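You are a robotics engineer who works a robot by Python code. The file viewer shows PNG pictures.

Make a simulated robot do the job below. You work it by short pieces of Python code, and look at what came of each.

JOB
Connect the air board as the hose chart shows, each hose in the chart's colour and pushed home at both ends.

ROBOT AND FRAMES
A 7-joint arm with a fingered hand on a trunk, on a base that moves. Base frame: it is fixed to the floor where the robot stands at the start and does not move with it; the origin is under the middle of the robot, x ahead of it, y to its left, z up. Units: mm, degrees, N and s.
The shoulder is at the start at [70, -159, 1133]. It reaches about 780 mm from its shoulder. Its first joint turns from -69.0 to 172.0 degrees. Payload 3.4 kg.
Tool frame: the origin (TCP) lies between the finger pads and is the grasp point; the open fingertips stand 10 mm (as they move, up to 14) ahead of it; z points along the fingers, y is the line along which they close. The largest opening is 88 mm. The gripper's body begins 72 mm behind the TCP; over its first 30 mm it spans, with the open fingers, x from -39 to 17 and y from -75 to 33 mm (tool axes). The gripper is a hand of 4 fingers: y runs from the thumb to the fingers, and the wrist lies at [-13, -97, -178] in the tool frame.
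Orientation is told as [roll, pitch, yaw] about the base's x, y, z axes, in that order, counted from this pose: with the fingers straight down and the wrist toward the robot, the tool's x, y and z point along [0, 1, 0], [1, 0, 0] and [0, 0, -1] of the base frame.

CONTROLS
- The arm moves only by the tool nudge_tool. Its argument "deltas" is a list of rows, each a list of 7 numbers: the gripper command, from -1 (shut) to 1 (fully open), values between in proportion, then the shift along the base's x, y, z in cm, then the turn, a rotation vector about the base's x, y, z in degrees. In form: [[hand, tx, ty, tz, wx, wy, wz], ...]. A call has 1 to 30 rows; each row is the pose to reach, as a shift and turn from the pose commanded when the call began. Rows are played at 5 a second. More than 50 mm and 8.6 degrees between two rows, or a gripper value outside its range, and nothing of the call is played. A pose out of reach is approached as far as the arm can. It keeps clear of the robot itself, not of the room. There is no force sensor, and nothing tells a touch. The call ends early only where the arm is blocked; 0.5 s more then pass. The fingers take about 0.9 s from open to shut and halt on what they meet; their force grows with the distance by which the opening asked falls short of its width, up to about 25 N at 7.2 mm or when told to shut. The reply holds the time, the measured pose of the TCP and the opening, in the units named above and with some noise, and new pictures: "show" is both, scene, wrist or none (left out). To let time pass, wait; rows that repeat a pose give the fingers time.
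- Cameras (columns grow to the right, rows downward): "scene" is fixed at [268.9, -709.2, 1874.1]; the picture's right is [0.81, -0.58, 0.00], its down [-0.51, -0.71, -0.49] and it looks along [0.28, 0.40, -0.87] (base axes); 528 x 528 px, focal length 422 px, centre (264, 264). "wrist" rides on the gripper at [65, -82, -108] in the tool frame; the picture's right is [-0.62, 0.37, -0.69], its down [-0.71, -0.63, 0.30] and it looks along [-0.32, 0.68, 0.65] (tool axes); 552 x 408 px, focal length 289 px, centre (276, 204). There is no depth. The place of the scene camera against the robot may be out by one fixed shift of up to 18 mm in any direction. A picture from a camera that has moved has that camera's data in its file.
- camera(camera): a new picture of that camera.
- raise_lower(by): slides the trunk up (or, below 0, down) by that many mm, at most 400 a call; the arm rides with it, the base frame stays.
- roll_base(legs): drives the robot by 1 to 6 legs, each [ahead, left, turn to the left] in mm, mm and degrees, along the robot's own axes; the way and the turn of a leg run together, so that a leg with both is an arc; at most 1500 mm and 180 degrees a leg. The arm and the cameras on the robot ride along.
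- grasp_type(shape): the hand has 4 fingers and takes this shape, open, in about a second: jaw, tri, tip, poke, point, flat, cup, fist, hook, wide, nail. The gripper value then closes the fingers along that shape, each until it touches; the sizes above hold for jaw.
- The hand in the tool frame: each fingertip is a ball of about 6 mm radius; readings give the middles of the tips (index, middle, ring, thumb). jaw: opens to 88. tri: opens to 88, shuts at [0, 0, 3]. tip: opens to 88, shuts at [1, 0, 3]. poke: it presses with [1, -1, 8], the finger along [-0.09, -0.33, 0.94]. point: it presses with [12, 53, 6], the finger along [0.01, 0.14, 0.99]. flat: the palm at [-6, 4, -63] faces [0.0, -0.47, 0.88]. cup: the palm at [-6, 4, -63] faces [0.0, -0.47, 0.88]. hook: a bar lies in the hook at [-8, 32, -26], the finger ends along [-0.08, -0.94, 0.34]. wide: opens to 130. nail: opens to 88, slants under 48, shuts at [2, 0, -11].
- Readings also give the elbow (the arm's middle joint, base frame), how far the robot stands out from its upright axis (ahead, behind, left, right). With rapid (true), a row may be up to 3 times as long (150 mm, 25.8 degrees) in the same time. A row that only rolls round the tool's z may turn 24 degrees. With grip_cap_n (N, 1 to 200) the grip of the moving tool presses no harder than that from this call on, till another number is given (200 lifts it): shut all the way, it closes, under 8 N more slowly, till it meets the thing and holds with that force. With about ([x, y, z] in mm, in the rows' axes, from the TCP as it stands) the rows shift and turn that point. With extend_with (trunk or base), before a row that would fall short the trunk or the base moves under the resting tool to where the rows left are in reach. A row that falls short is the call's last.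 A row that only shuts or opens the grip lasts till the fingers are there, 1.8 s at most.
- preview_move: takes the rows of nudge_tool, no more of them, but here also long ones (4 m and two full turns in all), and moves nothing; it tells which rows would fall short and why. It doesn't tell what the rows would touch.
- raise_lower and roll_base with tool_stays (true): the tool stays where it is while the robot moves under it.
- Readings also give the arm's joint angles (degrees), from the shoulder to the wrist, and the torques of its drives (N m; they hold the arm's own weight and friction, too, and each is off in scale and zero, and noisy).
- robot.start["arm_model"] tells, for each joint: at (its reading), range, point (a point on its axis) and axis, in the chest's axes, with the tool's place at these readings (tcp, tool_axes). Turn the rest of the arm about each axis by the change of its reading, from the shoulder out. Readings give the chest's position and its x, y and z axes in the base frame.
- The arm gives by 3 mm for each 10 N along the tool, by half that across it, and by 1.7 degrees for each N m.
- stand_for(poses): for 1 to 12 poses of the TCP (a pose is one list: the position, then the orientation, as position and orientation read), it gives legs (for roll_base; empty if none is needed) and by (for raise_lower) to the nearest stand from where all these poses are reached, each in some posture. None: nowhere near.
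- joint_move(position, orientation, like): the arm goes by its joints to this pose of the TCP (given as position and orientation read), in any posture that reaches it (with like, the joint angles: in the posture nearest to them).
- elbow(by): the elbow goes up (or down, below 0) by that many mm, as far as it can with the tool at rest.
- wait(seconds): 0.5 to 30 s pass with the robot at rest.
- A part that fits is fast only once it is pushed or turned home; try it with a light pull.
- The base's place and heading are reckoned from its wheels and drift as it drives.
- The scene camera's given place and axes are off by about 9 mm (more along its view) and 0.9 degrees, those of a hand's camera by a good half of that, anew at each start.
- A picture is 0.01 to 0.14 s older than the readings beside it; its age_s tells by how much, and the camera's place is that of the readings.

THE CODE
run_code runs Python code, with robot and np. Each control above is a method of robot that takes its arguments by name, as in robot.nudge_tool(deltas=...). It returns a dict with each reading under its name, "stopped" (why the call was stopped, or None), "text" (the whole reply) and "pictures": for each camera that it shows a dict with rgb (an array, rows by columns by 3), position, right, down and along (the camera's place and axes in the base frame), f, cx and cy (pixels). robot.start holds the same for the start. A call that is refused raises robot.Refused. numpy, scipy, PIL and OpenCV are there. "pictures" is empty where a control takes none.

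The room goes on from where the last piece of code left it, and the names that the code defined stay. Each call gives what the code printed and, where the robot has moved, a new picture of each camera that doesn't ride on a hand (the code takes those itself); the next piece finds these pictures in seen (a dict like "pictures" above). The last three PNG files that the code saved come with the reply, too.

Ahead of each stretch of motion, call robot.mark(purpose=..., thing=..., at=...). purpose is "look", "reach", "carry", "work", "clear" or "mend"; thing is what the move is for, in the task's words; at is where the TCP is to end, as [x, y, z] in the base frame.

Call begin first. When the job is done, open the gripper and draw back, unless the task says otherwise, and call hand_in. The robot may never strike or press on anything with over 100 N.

Request:
begin()

```text
The code runs in /workdir/runs/start0.
clock: 0.0
position: [327.4, -519.8, 1158.2]
orientation: [0.1, 0.0, 0.0]
finger_gap: 87.8
shape: jaw
fingertips: [[5.5, 49.3, 2.3], [-9.2, 50.5, 2.6], [-23.4, 50.6, -0.3], [0.1, -50.2, 1.0]]
joint angles: [169.6, 15.6, -67.8, 87.5, 42.3, -65.3, -83.4]
joint torques: [4.41, -8.41, -0.67, -5.22, 0.41, -0.03, -0.04]
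elbow: [127.4, -260.3, 1387.1]
trunk travel left (down, up): [-755.0, 85.0]
robot x, y, heading: [-0.8, -1.6, 0.1]
stands out: [391.0, 225.0, 226.0, 572.0]
chest position: [0.3, -1.3, 1132.2]
chest axes: [[1.0, 0.0, 0.0], [0.0, 1.0, 0.0017], [0.0, -0.0017, 1.0]]
at 0 s; pictures: scene
```

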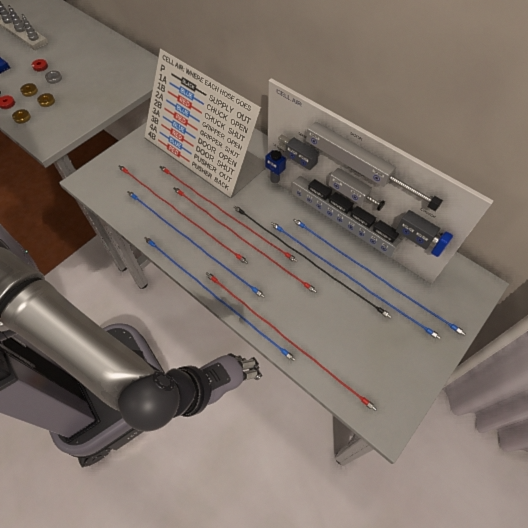

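```python
import numpy as np, cv2
from PIL import Image
print(robot.start.keys())
print(robot.start['arm_model'])
print(robot.start['text'])
r=robot.camera(camera='scene')
p=r['pictures']['scene']
print({k:v for k,v in p.items() if k!='rgb'})
S0=p
im=Image.fromarray(p['rgb'])
im.crop((130,30,290,210)).resize((960,1080),Image.LANCZOS).save('a.png')
im.crop((250,70,500,290)).resize((1250,1100),Image.LANCZOS).save('b.png')
r=robot.camera(camera='wrist')
p=r['pictures']['wrist']
print({k:v for k,v in p.items() if k!='rgb'})
Image.fromarray(p['rgb']).save('c.png')
```

```text
dict_keys(['stopped', 'text', 'clock', 'position', 'orientation', 'finger_gap', 'shape', 'fingertips', 'joint angles', 'joint torques', 'elbow', 'trunk travel left (down, up)', 'robot x, y, heading', 'stands out', 'chest position', 'chest axes', 'pictures', 'arm_model'])
{'at': [169.64, 15.59, -67.78, 87.47, 42.32, -65.29, -83.41], 'range': [[-66.0, 170.0], [-23.0, 147.0], [-147.0, 147.0], [2.0, 144.0], [-164.0, 164.0], [-115.0, 115.0], [-172.0, 172.0]], 'point': [[70.0, -90.3, 0.4], [70.0, -156.9, 0.5], [84.6, -179.3, 80.1], [127.8, -257.1, 256.8], [163.7, -348.1, 259.1], [230.2, -527.6, 205.6], [263.3, -527.7, 161.7]], 'axis': [[0.0, -1.0, 0.0017], [0.9837, -0.0003, -0.1799], [0.1733, -0.2671, 0.948], [0.9289, 0.3642, -0.0672], [0.3347, -0.9031, -0.2691], [-0.7937, -0.1162, -0.5972], [0.6014, -0.0019, -0.7989]], 'slides': [False, False, False, False, False, False, False], 'tcp': [327.0, -515.4, 27.7], 'tool_axes': [[0.0001, 1.0, -0.0023], [1.0, -0.0001, -0.0005], [-0.0005, -0.0023, -1.0]]}
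clock: 0.0
position: [327.4, -519.8, 1158.2]
orientation: [0.1, 0.0, 0.0]
finger_gap: 87.8
shape: jaw
fingertips: [[5.5, 49.3, 2.3], [-9.2, 50.5, 2.6], [-23.4, 50.6, -0.3], [0.1, -50.2, 1.0]]
joint angles: [169.6, 15.6, -67.8, 87.5, 42.3, -65.3, -83.4]
joint torques: [4.41, -8.41, -0.67, -5.22, 0.41, -0.03, -0.04]
elbow: [127.4, -260.3, 1387.1]
trunk travel left (down, up): [-755.0, 85.0]
robot x, y, heading: [-0.8, -1.6, 0.1]
stands out: [391.0, 225.0, 226.0, 572.0]
chest position: [0.3, -1.3, 1132.2]
chest axes: [[1.0, 0.0, 0.0], [0.0, 1.0, 0.0017], [0.0, -0.0017, 1.0]]
{'position': array([ 268.9, -709.2, 1874.1]), 'right': array([ 0.8146, -0.58  ,  0.    ]), 'down': array([-0.5061, -0.7108, -0.4885]), 'along': array([ 0.2833,  0.3979, -0.8726]), 'f': 421.9, 'cx': 264.0, 'cy': 264.0, 'age_s': 0.084}
{'position': array([ 244.2, -454.1, 1264.9]), 'right': array([ 0.3688, -0.62  ,  0.6925]), 'down': array([-0.6303, -0.7144, -0.3039]), 'along': array([ 0.6832, -0.3243, -0.6543]), 'f': 288.6, 'cx': 276.0, 'cy': 204.0, 'age_s': 0.038}
at 0 s; pictures: a.png, b.png, c.png
```

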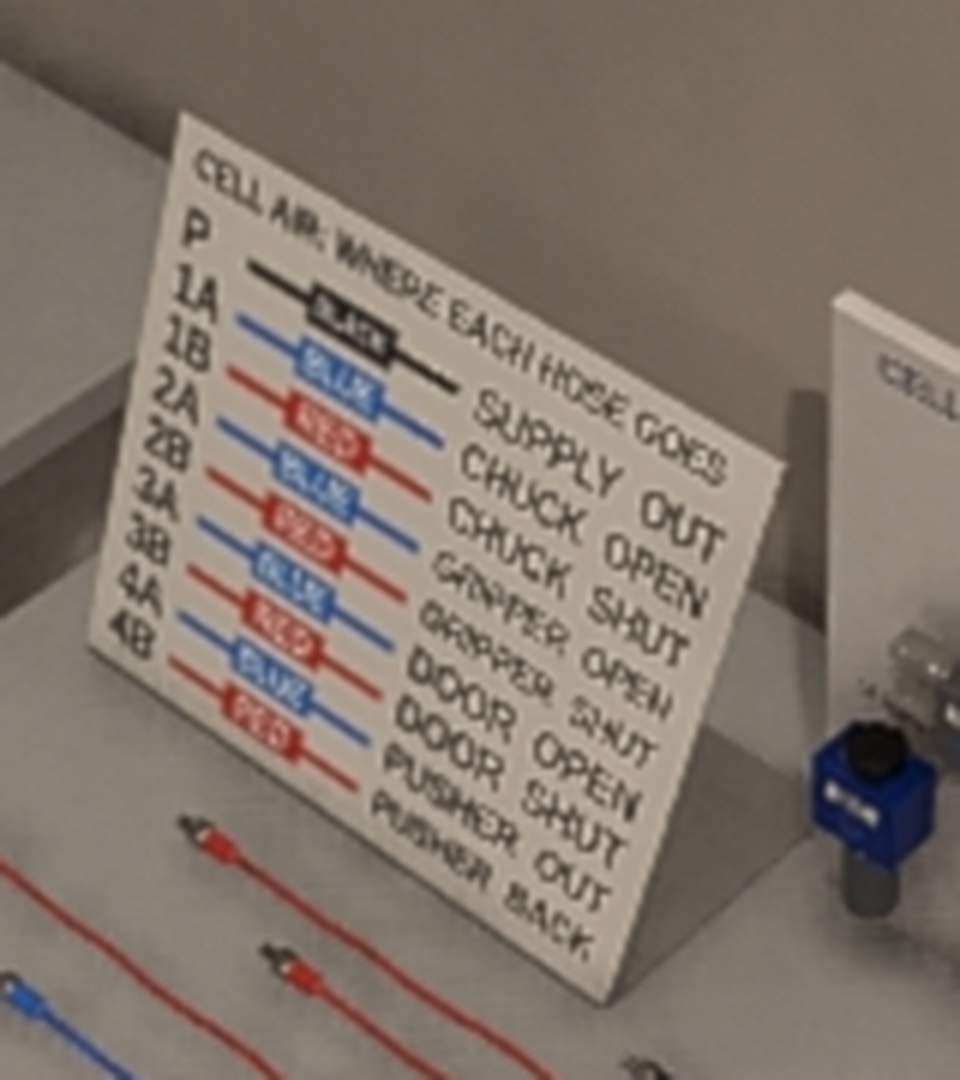

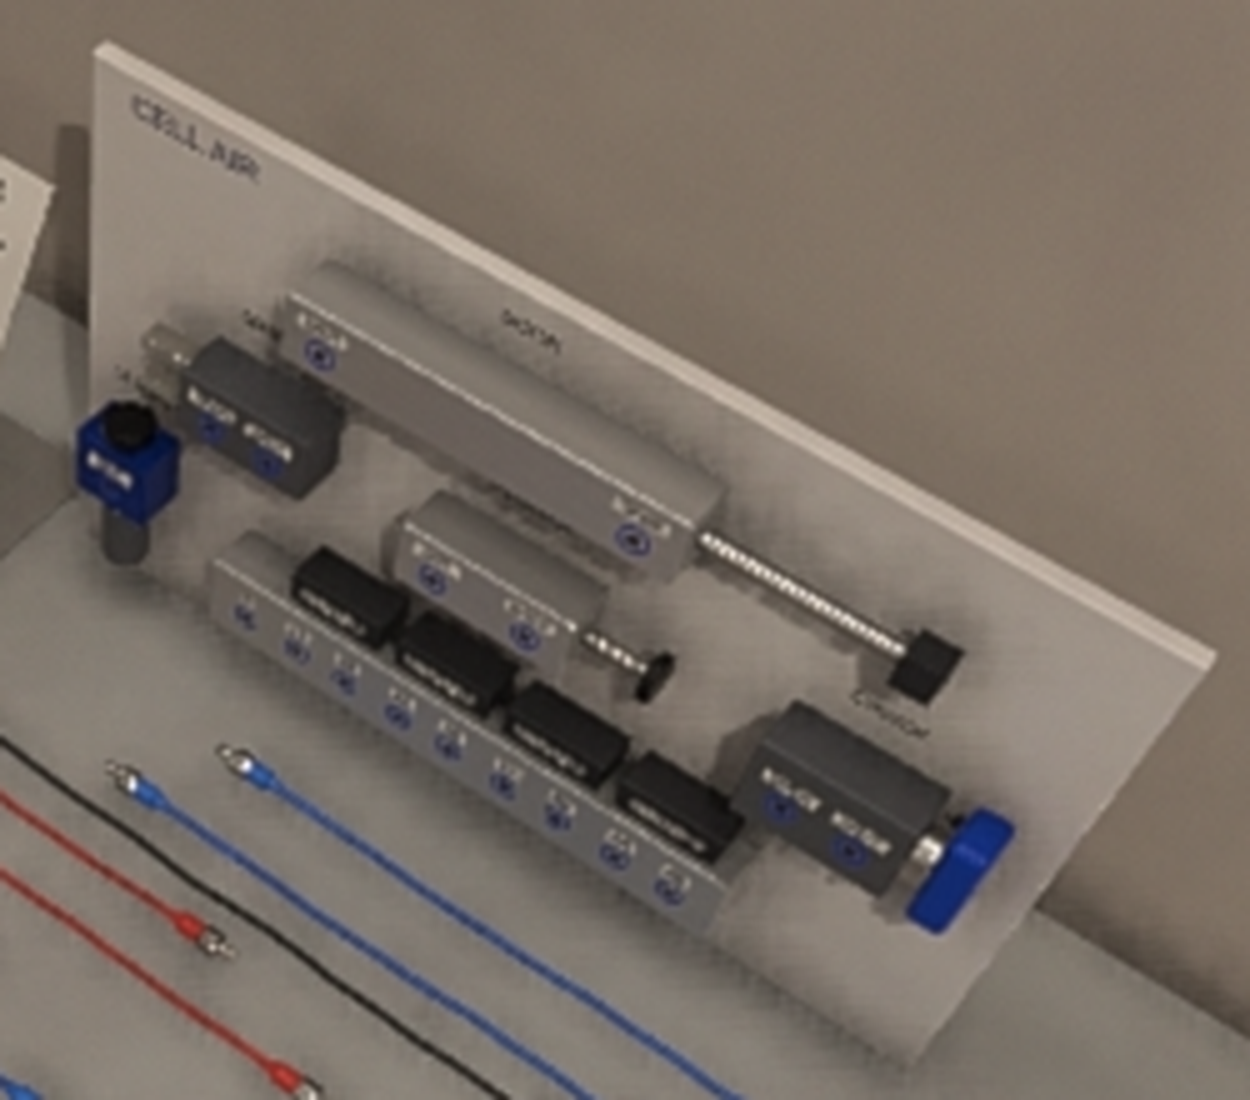

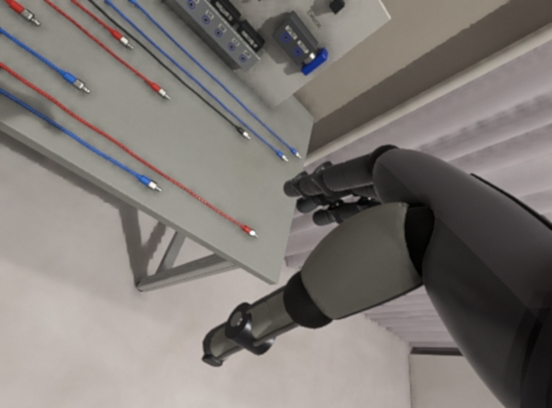

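```python
def avg(cam,n=6):
    ps=[robot.camera(camera=cam)['pictures'][cam] for i in range(n)]
    p=dict(ps[-1]); p['rgb']=np.mean([q['rgb'].astype(float) for q in ps],0).round().astype(np.uint8)
    for k in ['position','right','down','along']: p[k]=np.mean([q[k] for q in ps],0)
    return p
S0=avg('scene',10); W0=avg('wrist',6)
def ray(p,u,v):
    d=p['along']+p['right']*(u-p['cx'])/p['f']+p['down']*(v-p['cy'])/p['f']
    return np.array(p['position'],float),d/np.linalg.norm(d)
def proj(p,X):
    d=np.array(X,float)-p['position']; z=d@p['along']
    return np.stack([p['cx']+p['f']*(d@p['right'])/z,p['cy']+p['f']*(d@p['down'])/z],-1)
def onplane(p,u,v,n,c):
    o,d=ray(p,u,v); n=np.array(n,float); return o+d*(c-o@n)/(d@n)
def tri(obs):
    A=np.zeros((3,3));b=np.zeros(3)
    for p,u,v in obs:
        o,d=ray(p,u,v);M=np.eye(3)-np.outer(d,d);A+=M;b+=M@o
    X=np.linalg.solve(A,b)
    return X,[np.round(proj(p,X)-[u,v],1) for p,u,v in obs]
def crop(p,box,s,name,grid=20,pts=None,gamma=1.0):
    x0,y0,x1,y1=box
    rgb=p['rgb'] if isinstance(p,dict) else p
    if gamma!=1: rgb=(255*(rgb/255.)**gamma).astype(np.uint8)
    M=np.array([[s,0,-x0*s+0.5*s-0.5],[0,s,-y0*s+0.5*s-0.5]],float)
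    im=cv2.warpAffine(rgb,M,(int((x1-x0)*s),int((y1-y0)*s)),flags=cv2.INTER_CUBIC)
    if grid:
        for x in range(int(np.ceil(x0/grid))*grid,x1,grid):
            X=int((x-x0)*s); cv2.line(im,(X,0),(X,8),(255,255,0),1); cv2.putText(im,str(x),(X+2,20),0,0.4,(255,255,0),1)
        for y in range(int(np.ceil(y0/grid))*grid,y1,grid):
            Y=int((y-y0)*s); cv2.line(im,(0,Y),(8,Y),(255,255,0),1); cv2.putText(im,str(y),(10,Y+4),0,0.4,(255,255,0),1)
    if pts is not None:
        for q in np.array(pts).reshape(-1,2):
            cv2.drawMarker(im,(int(round((q[0]-x0)*s)),int(round((q[1]-y0)*s))),(0,255,0),cv2.MARKER_CROSS,9,1)
    if name: Image.fromarray(im).save(name)
    return im
crop(S0,(100,140,340,380),5,'a.png')
crop(S0,(260,200,500,440),5,'b.png')
crop(W0,(0,0,400,300),3,'c.png')
```

```text
at 0 s; pictures: a.png, b.png, c.png
```

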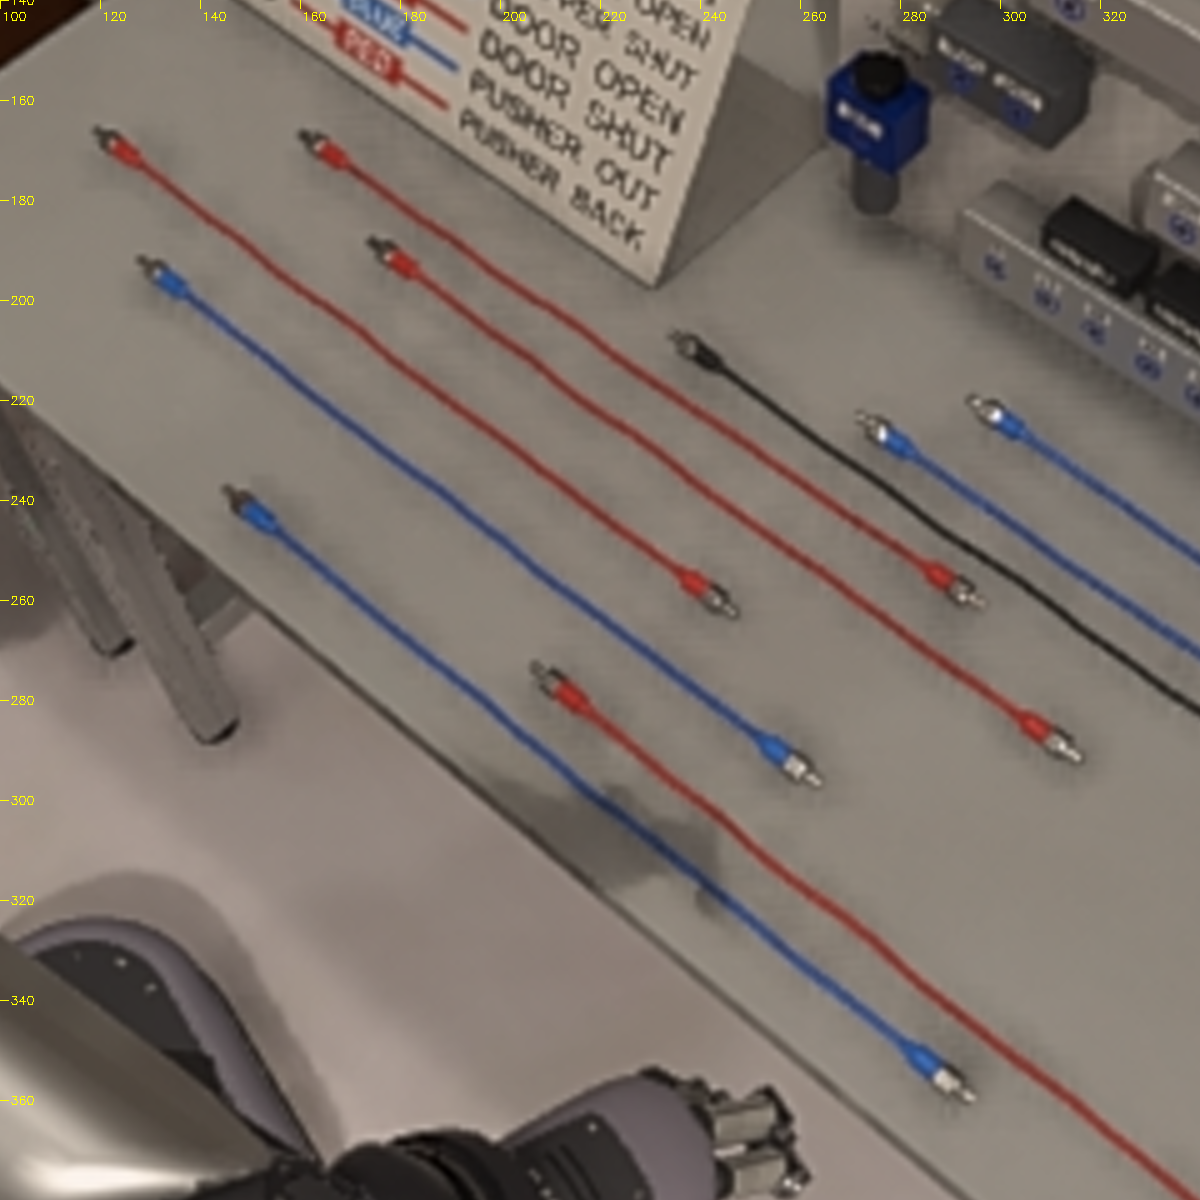

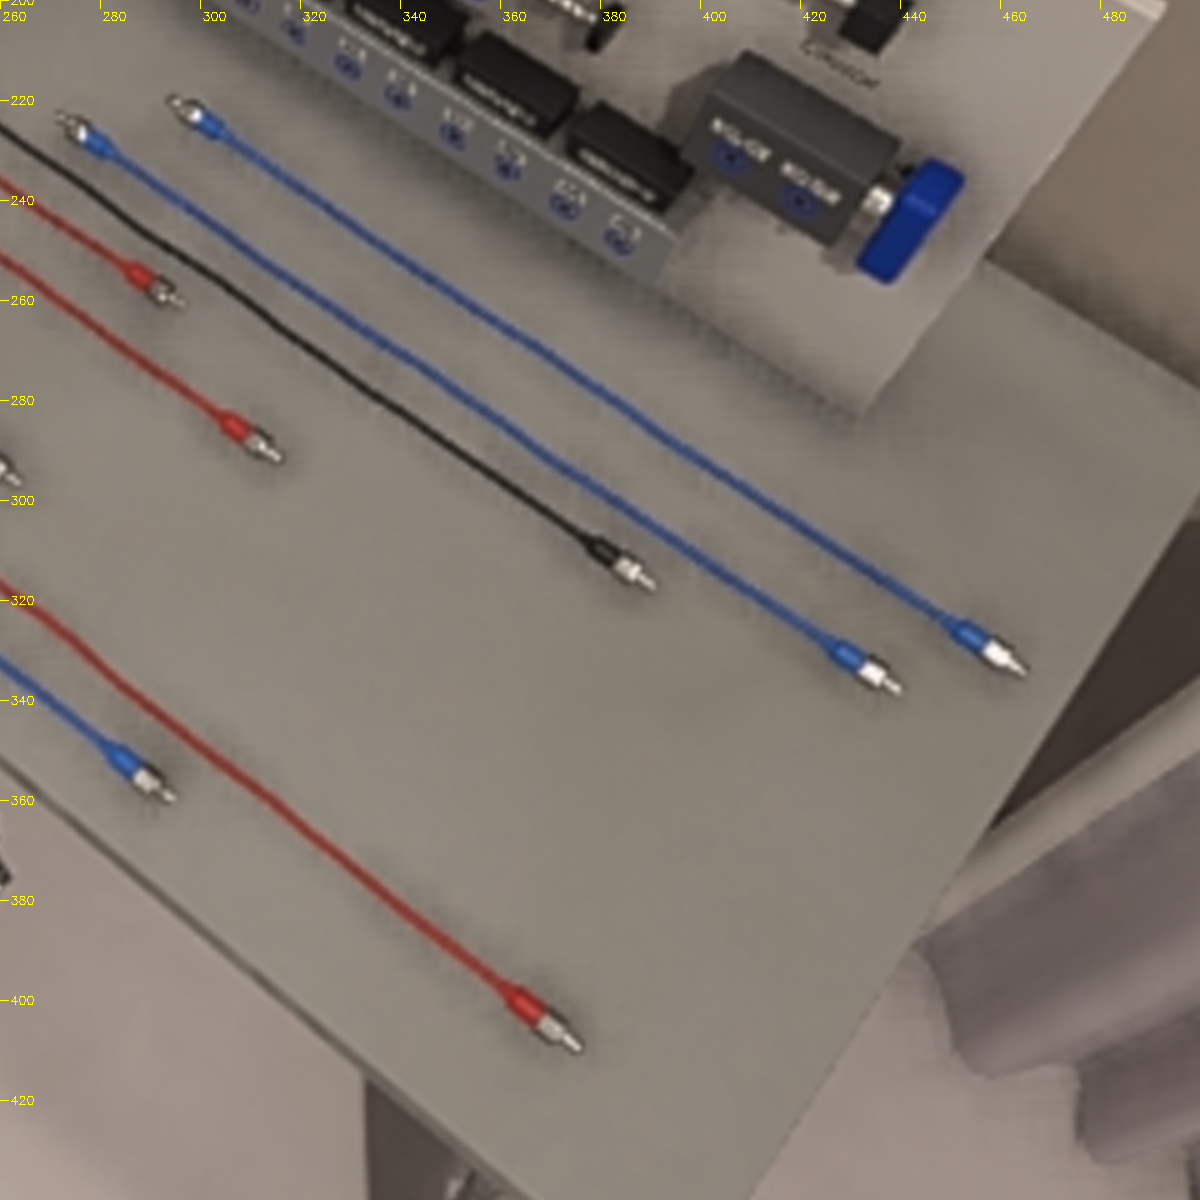

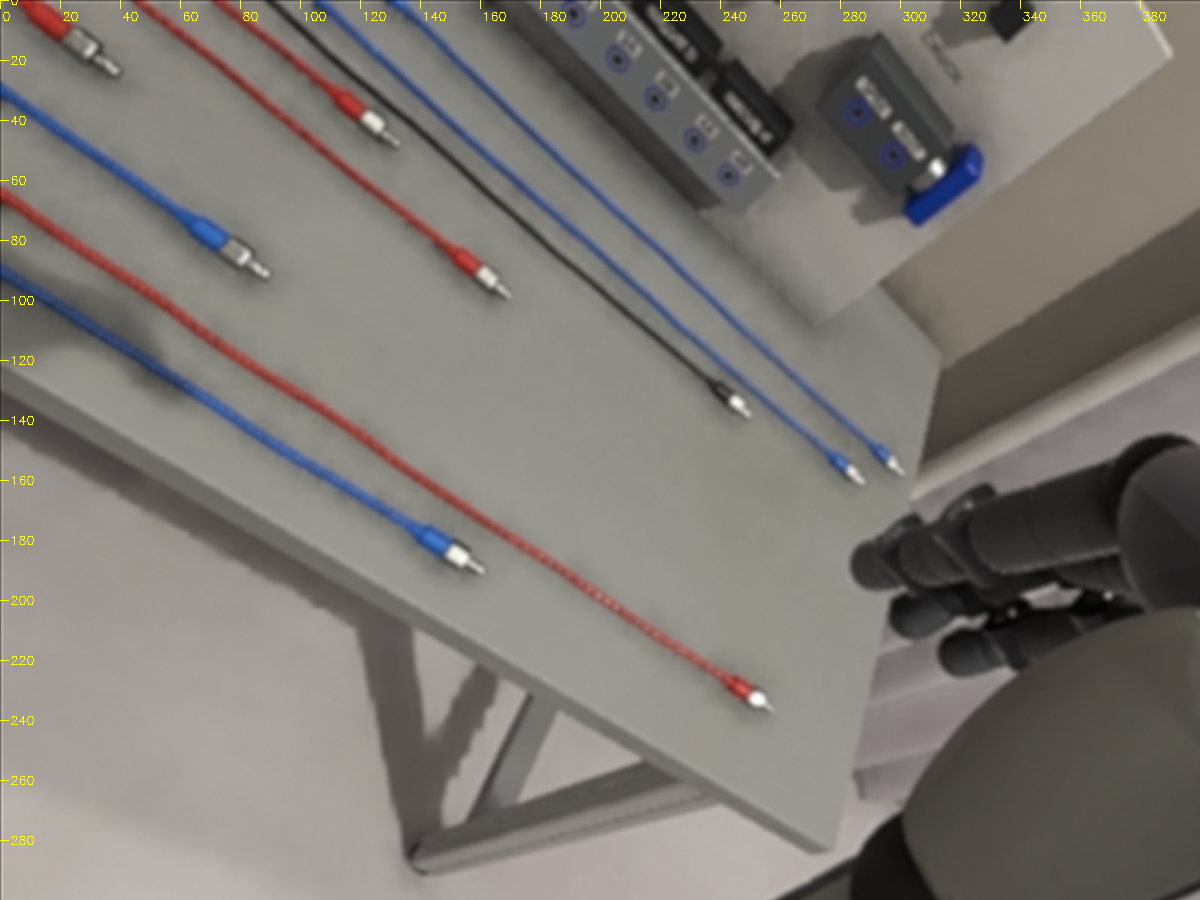

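```python
pairs={'b1':((294.6,359.6),(161.3,190.3)),'r1':((376.2,409.6),(257.7,236.7)),'b2':((264,296.4),(89.7,91.7)),'r2':((247.4,262.4),(40,24.3)),
'r3':((316.4,291.8),(170,98.7)),'r4':((296.8,260.8),(133,48.3)),'k':((391,317.4),(250.3,138.3)),'b3':((440.2,338),(288,161)),'b4':((465.2,334.4),(301.3,158)),
'4B':((384,247.4),(242.7,58.3)),'4A':((372.8,241),(231.7,46.7)),'3B':((361.4,233.4),(218.3,33)),'3A':((350.6,226.6),(206,20)),'ch1':((406,231.4),(285.7,37.3)),'ch2':((420,240.2),(297.7,51.7)),
'boardBR':((432,283),(272,108)),'boardTR':((493,202),(390,18))}
for k,(a,b) in pairs.items():
    X,e=tri([(S0,*a),(W0,*b)]);print(k,X.round(1),e)
```

```text
b1 [ 524.8 -485.9  798.5] [array([-0.3, -4.6]), array([1. , 6.6])]
r1 [ 619.5 -702.   783.5] [array([ 0.5, -5.4]), array([0. , 5.8])]
b2 [ 552.4 -303.7  822.6] [array([-1.5, -2.6]), array([3.4, 5.3])]
r2 [ 572.6 -194.   827.1] [array([-1.4, -1.3]), array([3.7, 3.9])]
r3 [ 686.2 -369.7  806.4] [array([-1.5, -3.2]), array([2.1, 5.1])]
r4 [ 698.  -262.9  812.4] [array([-1.6, -2.2]), array([2.6, 4.5])]
k [ 813.  -542.7  793.3] [array([-1.3, -4.7]), array([1.1, 5.3])]
b3 [ 882.4 -663.1  789.4] [array([-0.9, -4.9]), array([0.6, 4.6])]
b4 [ 946.  -695.   788.1] [array([-1. , -4.9]), array([0.6, 4.4])]
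4B [ 909.  -388.3  858.1] [array([-1.7, -3.1]), array([1.4, 4.3])]
4A [ 894.9 -355.5  862. ] [array([-1.7, -2.9]), array([1.6, 4.5])]
3B [ 885.5 -317.5  861.7] [array([-1.8, -2.7]), array([1.8, 4.6])]
3A [ 873.3 -284.1  864.9] [array([-1.7, -2.4]), array([1.8, 4.2])]
ch1 [ 917.2 -420.4  971.7] [array([-1.9, -3.4]), array([1.2, 4.9])]
ch2 [ 928.1 -459.7  971.1] [array([-1.9, -3.6]), array([1.1, 4.9])]
boardBR [ 986.  -532.2  787.7] [array([-1.7, -4.5]), array([1.1, 4.8])]
boardTR [ 998.3 -529.6 1148.4] [array([-2.2, -3.9]), array([0.5, 5.1])]
at 0 s; pictures: none, as the robot has not moved
```

```python
from scipy.optimize import least_squares
from scipy.spatial.transform import Rotation as Rot
np.set_printoptions(suppress=True,linewidth=160)
def adj(p,x):
    R=Rot.from_rotvec(np.radians(x[3:6])).as_matrix()
    q=dict(p); q['position']=p['position']+x[:3]
    for k in ['right','down','along']: q[k]=R@p[k]
    return q
keys=list(pairs)
X0=np.array([tri([(S0,*pairs[k][0]),(W0,*pairs[k][1])])[0] for k in keys])
def res(x):
    s=adj(S0,x[:6]);w=adj(W0,x[6:12]);X=x[14:].reshape(-1,3)
    r=[x[:3]/9,x[3:6]/0.55,x[6:9]/3,x[9:12]/0.3]
    for i,k in enumerate(keys):
        r.append((proj(s,X[i])-pairs[k][0])/0.4); r.append((proj(w,X[i])-pairs[k][1])/0.5)
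        if i<9: r.append([(X[i,2]-x[12])/0.5])
        elif i<13: r.append([(X[i,2]-x[13])/0.3])
    r.append((X[15,:2]-X[16,:2])/3)
    return np.concatenate(r)
sol=least_squares(res,np.r_[np.zeros(12),800,860,X0.ravel()])
print(sol.x[:14].round(2),sol.cost)
for k,X in zip(keys,sol.x[14:].reshape(-1,3)): print(k,X.round(1))
S1=adj(S0,sol.x[:6]); zt=sol.x[12]
ends={'b1':((144.6,237.6),(294.6,359.6)),'r1':((206.2,273),(376.2,409.6)),'b2':((127.6,191.6),(264,296.4)),'r2':((118.8,166),(247.4,262.4)),
'r3':((173.4,188),(316.4,291.8)),'r4':((160,166.4),(296.8,260.8)),'k':((234,206.6),(391,317.4)),'b3':((271,223),(440.2,338)),'b4':((293.2,219.6),(465.2,334.4))}
for k,(a,b) in ends.items():
    A=onplane(S1,*a,[0,0,1],zt);B=onplane(S1,*b,[0,0,1],zt)
    print(k,A.round(),B.round(),np.linalg.norm(A-B).round(),np.degrees(np.arctan2(*(A-B)[1::-1])).round(1))
for uv in [(61,183),(391,463),(512,286),(432,283),(231,197.5)]: print(onplane(S1,*uv,[0,0,1],zt-6).round())
crop(S0,(0,200,280,480),4,'a.png',gamma=0.7)
crop(S0,(255,100,465,270),6,'b.png',gamma=0.8)
```

```text
[  5.82   3.76   1.21   0.38  -0.8    0.21  -0.65  -0.42  -0.13   0.01   0.09  -0.09 775.86 840.62] 5.371347205643158
b1 [ 545.1 -478.3  775.9]
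r1 [ 634.9 -698.7  775.9]
b2 [ 585.9 -279.3  775.9]
r2 [ 610.  -157.8  775.8]
r3 [ 718.9 -354.8  775.9]
r4 [ 735.6 -239.4  775.9]
k [ 841.  -536.9  775.8]
b3 [ 908.6 -660.   775.9]
b4 [ 972.8 -692.4  775.9]
4B [ 943.3 -376.6  840.6]
4A [ 932.4 -341.3  840.6]
3B [ 922.6 -301.6  840.6]
3A [ 913.  -265.5  840.6]
ch1 [ 948.3 -410.9  960.6]
ch2 [ 958.3 -451.7  960.8]
boardBR [1022.  -525.5  768.3]
boardTR [1023.1 -524.6 1147. ]
b1 [398.  99. 776.] [ 545. -478.  776.] 596.0 104.3
r1 [ 490. -118.  776.] [ 635. -698.  776.] 598.0 104.1
b2 [436. 296. 776.] [ 586. -280.  776.] 595.0 104.5
r2 [462. 417. 776.] [ 610. -158.  776.] 594.0 104.4
r3 [569. 223. 776.] [ 719. -355.  776.] 597.0 104.5
r4 [578. 334. 776.] [ 736. -239.  776.] 595.0 105.4
k [693.  41. 776.] [ 840. -538.  776.] 598.0 104.3
b3 [753. -81. 776.] [ 909. -660.  776.] 599.0 105.0
b4 [ 820. -111.  776.] [ 973. -692.  776.] 601.0 104.8
[269. 465. 770.]
[ 582. -809.  770.]
[1207. -670.  770.]
[1020. -527.  770.]
[707.  83. 770.]
at 0 s; pictures: a.png, b.png
```

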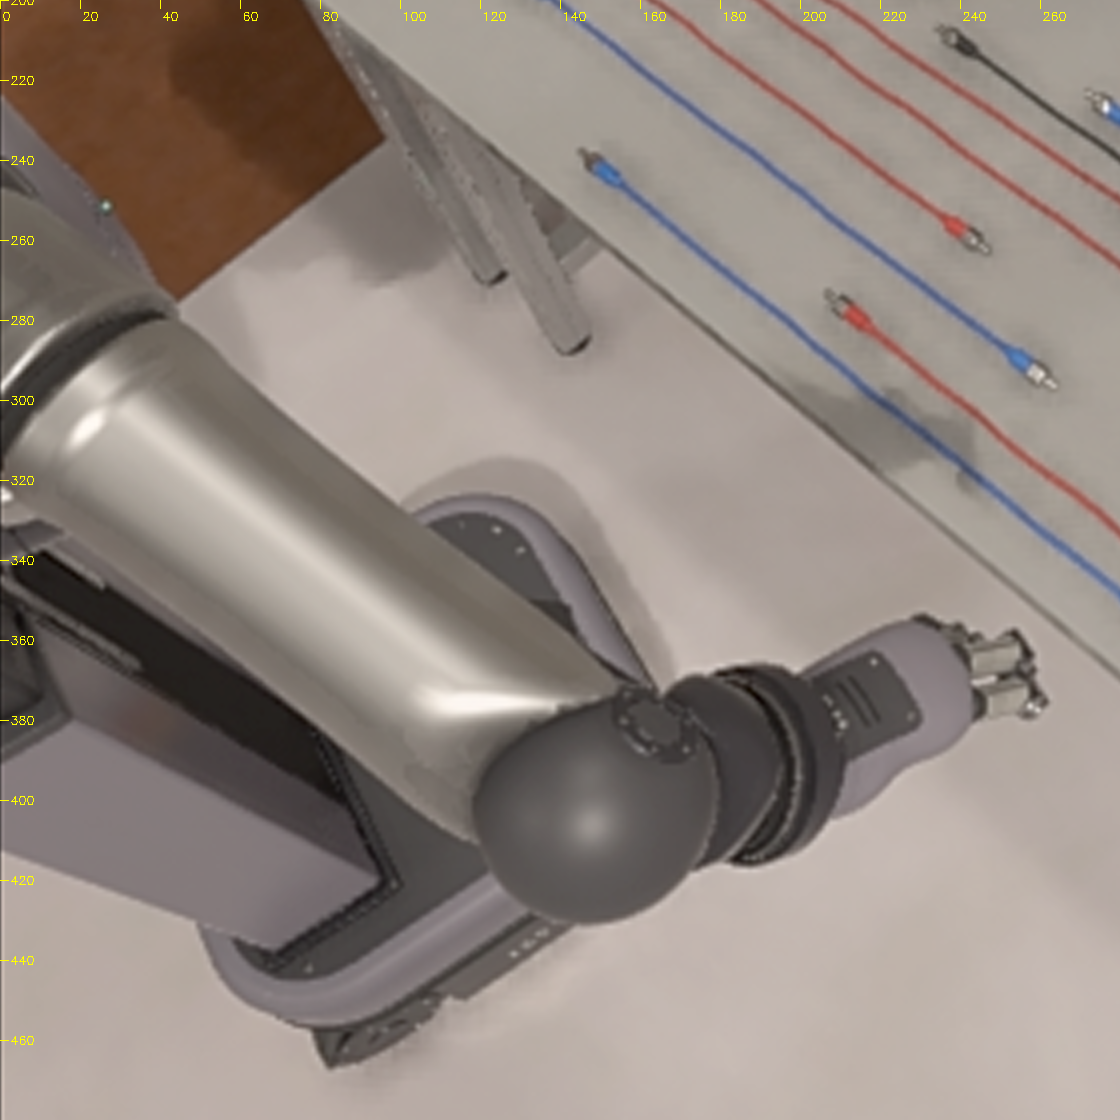

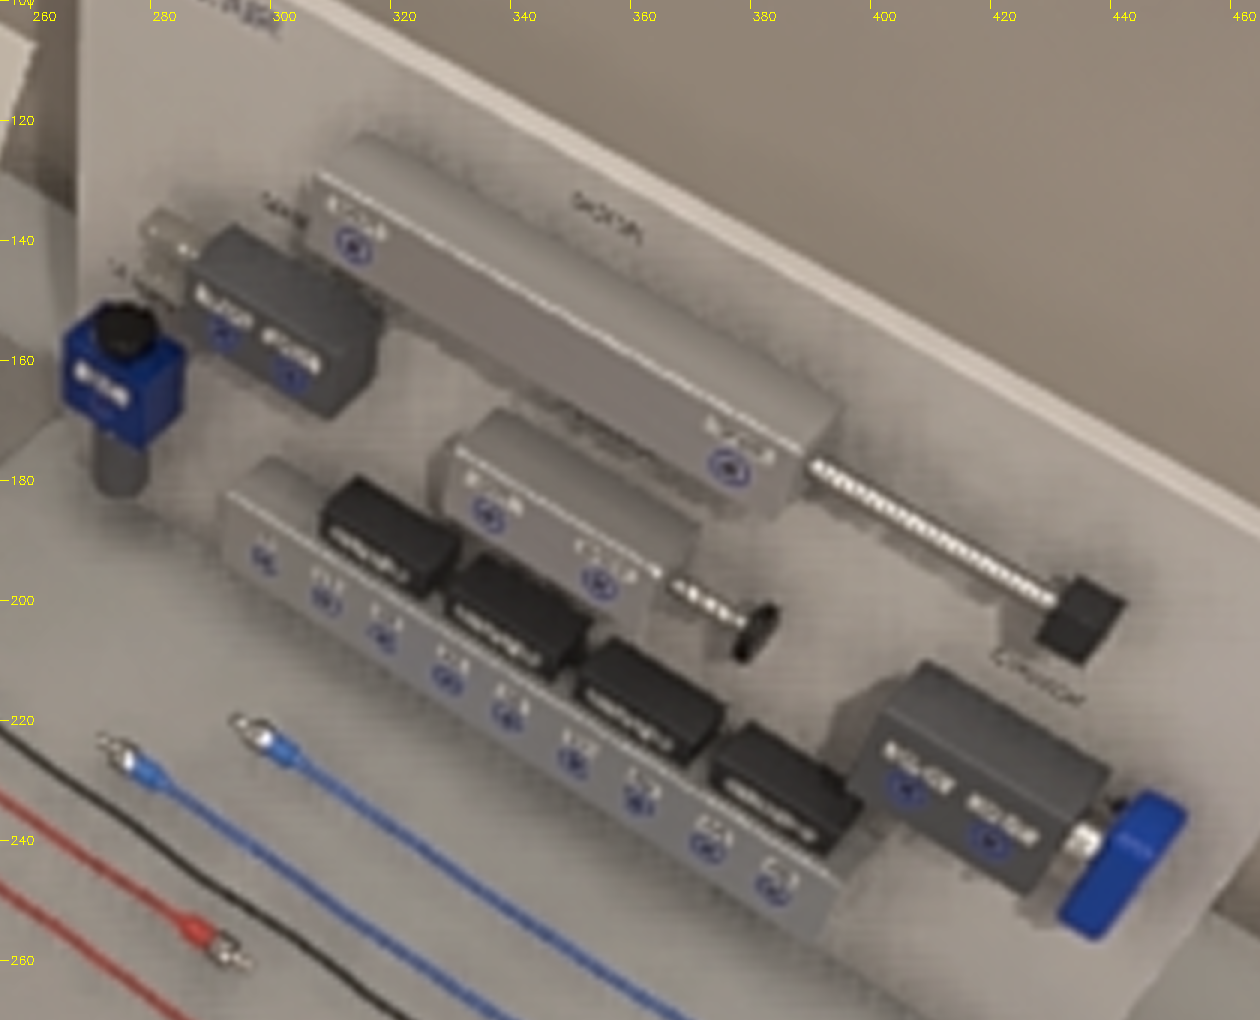

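```python
YAW=14.3
RT=Rot.from_euler('z',YAW,degrees=True).as_matrix()   # table axes (a,l,up) -> base
T2B=lambda v:RT@np.array(v,float)
B2T=lambda v:RT.T@np.array(v,float)
px=lambda X,Y:(255+X/6,100+Y/6)
portpx={'P':px(265,560),'1A':px(325,601),'1B':px(384,638),'2A':px(448,680),'2B':px(509,717),'3A':px(574,762),'3B':px(638,802),'4A':px(708,847),'4B':px(773,888),
'sup':px(100,410),'gL':px(222,336),'gR':px(290,377),'dL':px(353,246),'dR':px(730,468),'pL':px(488,515),'pR':px(599,583),'cL':px(906,790),'cR':px(989,842)}
for k,uv in portpx.items(): print(k,B2T(onplane(S1,*uv,RT[:,0],819)).round())
for k,(a,b) in ends.items():
    print(k,B2T(onplane(S1,*a,[0,0,1],zt)).round(),B2T(onplane(S1,*b,[0,0,1],zt)).round())
for z in (200,250,300): print(z,[onplane(S1,*uv,[0,0,1],z).round() for uv in [(97,421),(68,437),(75,378),(140,331),(170,400)]])
AM=robot.start['arm_model']
AX=np.array(AM['axis']);AX/=np.linalg.norm(AX,axis=1)[:,None];PT=np.array(AM['point']);Q0=np.array(AM['at']);RNG=np.array(AM['range'])
TA=np.array(AM['tool_axes']).T;TP=np.array(AM['tcp'])
def rodr(a,t):
    K=np.array([[0,-a[2],a[1]],[a[2],0,-a[0]],[-a[1],a[0],0]]);return np.eye(3)+np.sin(t)*K+(1-np.cos(t))*K@K
def fk(q):
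    R=np.eye(3);t=np.zeros(3);ax=[];pt=[]
    for i in range(7):
        ax.append(R@AX[i]);pt.append(R@PT[i]+t)
        Ri=rodr(AX[i],np.radians(q[i]-Q0[i]));ti=PT[i]-Ri@PT[i]
        t=R@ti+t;R=R@Ri
    return R@TP+t,R@TA,np.array(ax),np.array(pt)
def ik(P,R,q,it=60,m=3):
    q=np.array(q,float);mid=RNG.mean(1);hw=(RNG[:,1]-RNG[:,0])/2
    for i in range(it):
        p,r,ax,pt=fk(q)
        e=np.r_[(P-p)/300,Rot.from_matrix(R@r.T).as_rotvec()]
        J=np.vstack([np.cross(ax,p-pt).T/300,ax.T])
        Jp=J.T@np.linalg.inv(J@J.T+1e-3*np.eye(6))
        u=(q-mid)/hw
        dq=Jp@e+(np.eye(7)-Jp@J)@(-0.15*u**5)*(i<it-8)
        dq=dq*min(1,0.4/max(1e-9,abs(dq).max()))
        q=np.clip(q+np.degrees(dq),RNG[:,0]+m,RNG[:,1]-m)
    p,r,ax,pt=fk(q)
    return q,np.linalg.norm(P-p),np.degrees(np.linalg.norm(Rot.from_matrix(R@r.T).as_rotvec())),pt
R00=np.array([[0,1,0],[1,0,0],[0,0,-1.]]).T
def rpy2R(o): return Rot.from_euler('xyz',o,degrees=True).as_matrix()@R00
def R2rpy(R): return Rot.from_matrix(R@R00.T).as_euler('xyz',degrees=True)
def toolR(head,th,roll=0,pitch=0):
    # plug heading in table axes (0 = into the board, 90 = left); th = lean of fingers toward the plug tip
    t=np.radians(th)
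    R=np.array([[np.cos(t),0,np.sin(t)],[0,-1,0],[np.sin(t),0,-np.cos(t)]]).T
    return RT@Rot.from_euler('xyz',[roll,-pitch,head],degrees=True).as_matrix()@R
print(fk(Q0)[3].round(), R2rpy(toolR(0,35)),R2rpy(toolR(90,35)),R2rpy(toolR(-90,35)))
```

```text
P [ 819. -287.  840.]
1A [ 819. -326.  839.]
1B [ 819. -364.  840.]
2A [ 819. -405.  839.]
2B [ 819. -443.  841.]
3A [ 819. -483.  839.]
3B [ 819. -521.  840.]
4A [ 819. -561.  841.]
4B [ 819. -598.  841.]
sup [ 819. -173.  873.]
gL [ 819. -247.  976.]
gR [ 819. -288.  976.]
dL [ 819. -312. 1074.]
dR [ 819. -508. 1075.]
pL [ 819. -406.  967.]
pR [ 819. -468.  967.]
cL [ 819. -633.  958.]
cR [ 819. -674.  957.]
b1 [410.  -2. 776.] [ 410. -598.  776.]
r1 [ 445. -235.  776.] [ 443. -834.  776.]
b2 [496. 179. 776.] [ 499. -416.  776.]
r2 [551. 290. 776.] [ 552. -304.  776.]
r3 [606.  76. 776.] [ 609. -521.  776.]
r4 [643. 181. 776.] [ 654. -414.  776.]
k [ 681. -131.  776.] [ 682. -729.  776.]
b3 [ 710. -265.  776.] [ 717. -864.  776.]
b4 [ 767. -310.  776.] [ 772. -911.  776.]
200 [array([ -65., -119.,  200.]), array([-176., -110.,  200.]), array([-69.,  81., 200.]), array([231., 111., 200.]), array([ 196., -209.,  200.])]
250 [array([ -55., -137.,  250.]), array([-163., -128.,  250.]), array([-59.,  58., 250.]), array([232.,  87., 250.]), array([ 199., -224.,  250.])]
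300 [array([ -45., -154.,  300.]), array([-149., -145.,  300.]), array([-49.,  34., 300.]), array([233.,  62., 300.]), array([ 201., -239.,  300.])]
[[  70.  -90.    0.]
 [  70. -157.    0.]
 [  85. -179.   80.]
 [ 128. -257.  257.]
 [ 164. -348.  259.]
 [ 230. -528.  206.]
 [ 263. -528.  162.]] [ 35.   -0.  -75.7] [35.   0.  14.3] [  35.     0.  -165.7]
at 0 s; pictures: none, as the robot has not moved
```

```python
import time
PORT={k:B2T(onplane(S1,*uv,RT[:,0],819)) for k,uv in portpx.items()}
END={k:(B2T(onplane(S1,*a,[0,0,1],zt)),B2T(onplane(S1,*b,[0,0,1],zt))) for k,(a,b) in ends.items()}
TH=33
poses={}
for k in ['b4','b3','k','r1']: poses[k+'L']=(T2B(END[k][0]+[0,-42,3]),toolR(90,TH))
for k in ['r4','r3','r2','b2','b1']: poses[k+'R']=(T2B(END[k][1]+[0,42,3]),toolR(-90,TH))
for k in ['P','4B','sup','dL','dR','cR']: poses[k]=(T2B(PORT[k]+[-25,0,0]),toolR(0,TH))
for k in ['b4','k','r1']: poses[k+'R']=(T2B(END[k][1]+[0,62,3]),toolR(-90,TH))
poses['L1']=(T2B([560,30,779]),toolR(90,TH));poses['L2']=(T2B([450,-150,779]),toolR(110,TH))
def inchest(P,R,a0,l0,hd,zc):
    Rc=Rot.from_euler('z',YAW+hd,degrees=True).as_matrix();o=T2B([a0,l0,zc])
    return Rc.T@(P-o),Rc.T@R
seeds=[Q0,np.array([60,50,-30,80,0,-40,0.]),np.array([90,70,-60,80,60,-60,-80.]),np.array([90,70,-60,80,-60,60,80.]),np.array([40,30,0,80,90,60,0.])]
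def margin(q): return np.min(np.minimum(q-RNG[:,0],RNG[:,1]-q))
t0=time.time()
for st in [(250,-130,0,1133),(250,-250,0,1133),(300,-200,0,1180)]:
    print(st)
    for k,(P,R) in poses.items():
        Pc,Rc=inchest(P,R,*st);out=[]
        for s in seeds[:3]:
            q,ep,er,pt=ik(Pc,Rc,s,it=40)
            out.append((np.round(q).astype(int).tolist(),int(pt[3][2])) if ep<3 and er<1 else round(ep))
        print(' ',k,out)
print(time.time()-t0)
```

```text
(250, -130, 0, 1133)
  b4L [([107, 50, 17, 90, 74, -18, -108], 29), ([90, 64, 49, 90, -9, -7, -41], -18), ([109, 21, -12, 90, 105, -46, -108], 57)]
  b3L [([114, 27, -6, 108, 116, -41, -131], 76), ([96, 68, 39, 108, -20, 6, -31], -7), ([112, 16, -13, 108, 119, -51, -124], 76)]
  kL [([113, -3, -1, 119, 148, -54, -135], 81), ([100, 41, 30, 119, -17, 34, -14], 16), ([113, -3, -1, 119, 148, -54, -135], 81)]
  r1L [13, 17, 12]
  r4R [([101, 11, 18, 78, -46, -79, -136], 28), 71, ([99, 16, 25, 78, 127, 83, 48], 18)]
  r3R [([107, 23, 8, 89, -54, -69, -140], 50), 14, ([107, 25, 10, 89, 124, 71, 41], 48)]
  r2R [([104, 3, 27, 100, -44, -70, -113], 44), 22, ([100, 11, 35, 100, 127, 76, 73], 23)]
  b2R [([111, 10, 10, 117, -51, -53, -117], 75), 28, ([110, 15, 13, 117, 123, 58, 67], 67)]
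  b1R [([111, 20, -24, 122, -70, -29, -126], 69), ([88, -15, -45, 122, 56, -21, 128], -29), ([109, 15, -26, 122, 117, 24, 50], 62)]
  P [([121, -10, 10, 101, 85, 47, 21], 115), ([117, 3, 20, 101, 76, 59, 18], 104), ([120, -9, 11, 101, 84, 48, 21], 115)]
  4B [([95, -8, -56, 88, 140, -20, -23], 7), ([120, 30, -12, 88, 47, 27, 17], 96), ([93, -9, -58, 88, 138, -21, -19], 1)]
  sup [([116, -6, 34, 92, 87, 72, 12], 99), 58, ([116, -6, 34, 92, 88, 71, 12], 100)]
  dL [([160, -20, -1, 108, -43, -35, 144], 237), ([160, -20, -1, 108, -43, -35, 144], 237), ([160, -20, -1, 108, -41, -35, 143], 237)]
  dR [([141, -20, -43, 104, 39, -15, 54], 197), ([142, -19, -42, 104, 37, -15, 55], 199), 11]
  cR [([129, 21, -34, 82, 97, 2, -28], 144), ([128, 19, -37, 82, 58, -1, 14], 140), ([113, 5, -56, 82, 101, -20, -5], 93)]
  b4R [160, 167, 167]
  kR [7, ([67, 19, -78, 18, 47, -85, 162], -103), ([67, 19, -81, 18, 50, -86, 162], -104)]
  r1R [([118, 62, -18, 76, -79, -55, -167], 34), ([67, 16, -68, 76, 60, -44, 120], -109), ([115, 58, -20, 76, 106, 52, 12], 35)]
  L1 [99, ([83, 4, 49, 121, 8, 72, -18], -53), 99]
  L2 [30, 38, 30]
(250, -250, 0, 1133)
  b4L [([110, 10, -1, 100, 127, -40, -123], 70), ([96, 48, 40, 100, -17, 12, -19], 0), ([110, 7, -4, 100, 128, -42, -121], 70)]
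  b3L [([112, -1, -2, 113, 143, -50, -131], 80), ([100, 42, 32, 113, -17, 28, -14], 15), ([112, -1, -2, 113, 143, -50, -131], 80)]
  kL [19, ([99, 14, 35, 113, 0, 45, -7], 21), 19]
  r1L [42, 58, 42]
  r4R [([96, 0, 29, 70, -42, -86, -126], 5), 98, ([92, 6, 39, 70, 127, 91, 59], -11)]
  r3R [([105, 11, 17, 91, -46, -72, -129], 47), 58, ([103, 17, 24, 91, 126, 77, 55], 36)]
  r2R [([93, -7, 43, 83, -44, -82, -102], -4), 88, ([88, -2, 50, 83, 127, 87, 82], -26)]
  b2R [([105, 2, 28, 110, -45, -63, -104], 48), 36, ([101, 9, 34, 110, 127, 68, 81], 30)]
  b1R [([110, 4, -7, 132, -61, -30, -111], 68), ([111, 18, -2, 132, 105, 42, 78], 69), ([110, 6, -7, 132, 117, 31, 71], 69)]
  P [([110, -8, 33, 88, 85, 71, 14], 73), 104, ([111, -9, 32, 88, 86, 70, 14], 75)]
  4B [69, ([121, 14, -6, 101, 56, 36, 24], 117), 69]
  sup [([101, -17, 50, 67, 83, 89, 4], 31), 51, ([102, -17, 48, 67, 85, 88, 4], 35)]
  dL [([155, -15, 23, 97, -54, -60, 160], 231), ([155, -14, 23, 97, -55, -60, 160], 231), ([156, -18, 21, 97, -50, -57, 158], 230)]
  dR [11, 11, 17]
  cR [([123, -11, -44, 102, 120, -9, -22], 135), ([134, 4, -29, 102, 62, 10, 19], 177), ([122, -13, -46, 102, 116, -11, -17], 129)]
  b4R [100, 89, 102]
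  kR [([96, 26, 12, 58, -54, -80, -159], -2), ([71, -12, -78, 58, 49, -78, 157], -94), ([95, 29, 17, 58, 121, 82, 23], -5)]
  r1R [([118, 41, -25, 103, -73, -44, -145], 73), ([77, -5, -60, 103, 59, -34, 121], -74), ([113, 33, -28, 103, 116, 37, 31], 67)]
  L1 [125, ([69, -10, 63, 98, 14, 72, -34], -109), 125]
  L2 [36, ([72, 23, 43, 138, -15, 68, -39], -102), 36]
(300, -200, 0, 1180)
  b4L [([103, 22, -2, 101, 123, -44, -133], 32), ([80, 61, 51, 101, -34, 10, -18], -44), ([103, 16, -6, 101, 125, -49, -129], 32)]
  b3L [([102, 8, -6, 114, 138, -59, -139], 32), ([87, 57, 37, 114, -32, 26, -17], -30), ([102, 7, -6, 114, 139, -60, -138], 32)]
  kL [11, ([88, 26, 34, 118, -15, 51, -10], -33), 11]
  r1L [417, ([130, 108, -42, 137, -63, 35, -47], -83), 23]
  r4R [([95, 4, 22, 82, -45, -73, -124], -2), 88, ([91, 11, 31, 82, 125, 78, 61], -17)]
  r3R [([101, 14, 9, 96, -51, -60, -128], 24), 51, ([100, 19, 14, 96, 123, 64, 56], 18)]
  r2R [([91, -3, 35, 94, -49, -69, -99], -18), 58, ([89, -1, 37, 94, 128, 71, 82], -25)]
  b2R [([99, 0, 17, 115, -52, -48, -102], 17), 8, ([98, 2, 19, 115, 126, 50, 80], 14)]
  b1R [([90, -6, -22, 127, -59, -6, -110], -26), ([99, 29, -7, 127, 84, 40, 88], 10), ([90, -6, -22, 127, 121, 6, 70], -26)]
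  P [([114, -20, 15, 101, 88, 53, 31], 81), ([106, -1, 31, 101, 72, 73, 27], 52), 7]
  4B [43, ([117, 35, -1, 103, 36, 46, 25], 79), 44]
  sup [([104, -13, 42, 87, 84, 82, 20], 46), ([101, -10, 46, 87, 79, 86, 19], 33), ([108, -17, 37, 87, 90, 77, 20], 58)]
  dL [([146, 12, 37, 117, 95, 75, 1], 218), ([162, -20, 17, 117, -55, -43, 168], 239), ([148, 9, 35, 117, 97, 72, 1], 224)]
  dR [([158, -6, -14, 123, 93, 22, -7], 249), 32, 34]
  cR [([110, -9, -55, 105, 140, -25, -36], 80), ([139, 28, -23, 105, 40, 26, 19], 166), ([108, -11, -57, 105, 138, -27, -32], 69)]
  b4R [97, 109, 110]
  kR [([90, 33, 11, 60, -58, -72, -159], -25), ([65, -7, -77, 60, 54, -70, 154], -126), ([90, 34, 14, 60, 119, 73, 22], -27)]
  r1R [([105, 49, -23, 93, -78, -38, -146], 21), ([68, 8, -57, 93, 66, -30, 115], -118), ([100, 42, -27, 93, 114, 30, 29], 10)]
  L1 [116, ([59, -3, 57, 105, 1, 78, -31], -156), 116]
  L2 [([151, 133, -54, 135, -15, 35, -114], -188), ([55, 37, 39, 135, -36, 65, -44], -152), 238]
2.7108051776885986
at 0 s; pictures: none, as the robot has not moved
```

```python
def score(P,R,st,seed):
    Pc,Rc=inchest(P,R,*st)
    q,ep,er,pt=ik(Pc,Rc,seed,it=25)
    if ep>4 or er>1.5: return -ep-er*3,q
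    m=min(margin(q),q[3]-20,q[5]-5,(pt[3][2]+st[3]-900)/3)
    return m,q
sd={'L':np.array([96,48,40,100,-17,25,-19.]),'I':np.array([118,15,10,95,65,50,18.]),'R':np.array([103,20,20,90,125,72,55.])}
def fam(k): return 'I' if k in PORT else ('L' if (k[-1]=='L' or k[0]=='L') else 'R')
set1=['b4L','kL','r1L','r4R','r3R','r2R','b2R','b1R','P','4B']
out=[];t0=time.time()
for a0 in (130,190,250):
  for l0 in (-50,-130,-210,-290):
    for hd in (-14,0,20,40):
      for zc in (1050,1120):
        st=(a0,l0,hd,zc);sc=[score(*poses[k],st,sd[fam(k)])[0] for k in set1]
        out.append((min(sc),st,np.round(sc).astype(int).tolist()))
out.sort(key=lambda x:-x[0]);print(set1,time.time()-t0)
for o in out[:15]: print(round(o[0]),o[1],o[2])
```

```text
['b4L', 'kL', 'r1L', 'r4R', 'r3R', 'r2R', 'b2R', 'b1R', 'P', '4B'] 13.201353788375854
-19 (190, -130, 20, 1120) [-19, 21, -8, 30, 38, 38, 27, 25, 43, 13]
-21 (190, -130, 0, 1120) [-21, 19, -16, 20, 30, 28, 38, 29, 30, 20]
-21 (190, -210, -14, 1120) [-13, 20, -20, -21, 20, 9, 27, 29, 10, 35]
-21 (250, -130, 40, 1120) [-21, 11, 10, 36, 30, 20, 11, 0, 19, 17]
-25 (190, -130, -14, 1120) [-25, 13, 5, 9, 23, 19, 33, 35, 18, 26]
-27 (130, -130, 20, 1120) [-27, 13, 4, 21, 31, 31, 41, 35, 46, 9]
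-28 (250, -50, 0, 1120) [-28, 14, -14, 31, 39, 38, 26, 31, 38, 10]
-30 (130, -210, 0, 1120) [-19, 15, 4, -30, 19, 13, 29, 34, 19, 31]
-31 (250, -50, -14, 1120) [-31, 12, -7, 24, 33, 32, 34, 35, 28, 13]
-31 (130, -130, 0, 1120) [-31, 9, 8, -21, 21, 20, 33, 41, 27, 25]
-34 (250, -50, 20, 1120) [-31, 10, -34, 39, 43, 26, 19, 23, 27, 9]
-34 (130, -210, 40, 1120) [-16, 22, -34, 26, 34, 34, 33, 25, 46, 6]
-34 (190, -50, 20, 1120) [-34, 7, -20, 32, 38, 39, 30, 34, 41, -2]
-35 (190, -50, 0, 1050) [-35, 5, -21, 20, 28, 28, 31, 28, 38, 16]
-35 (250, -210, 40, 1120) [-6, 8, -35, 40, 32, 25, 10, 10, 22, 23]
at 0 s; pictures: none, as the robot has not moved
```

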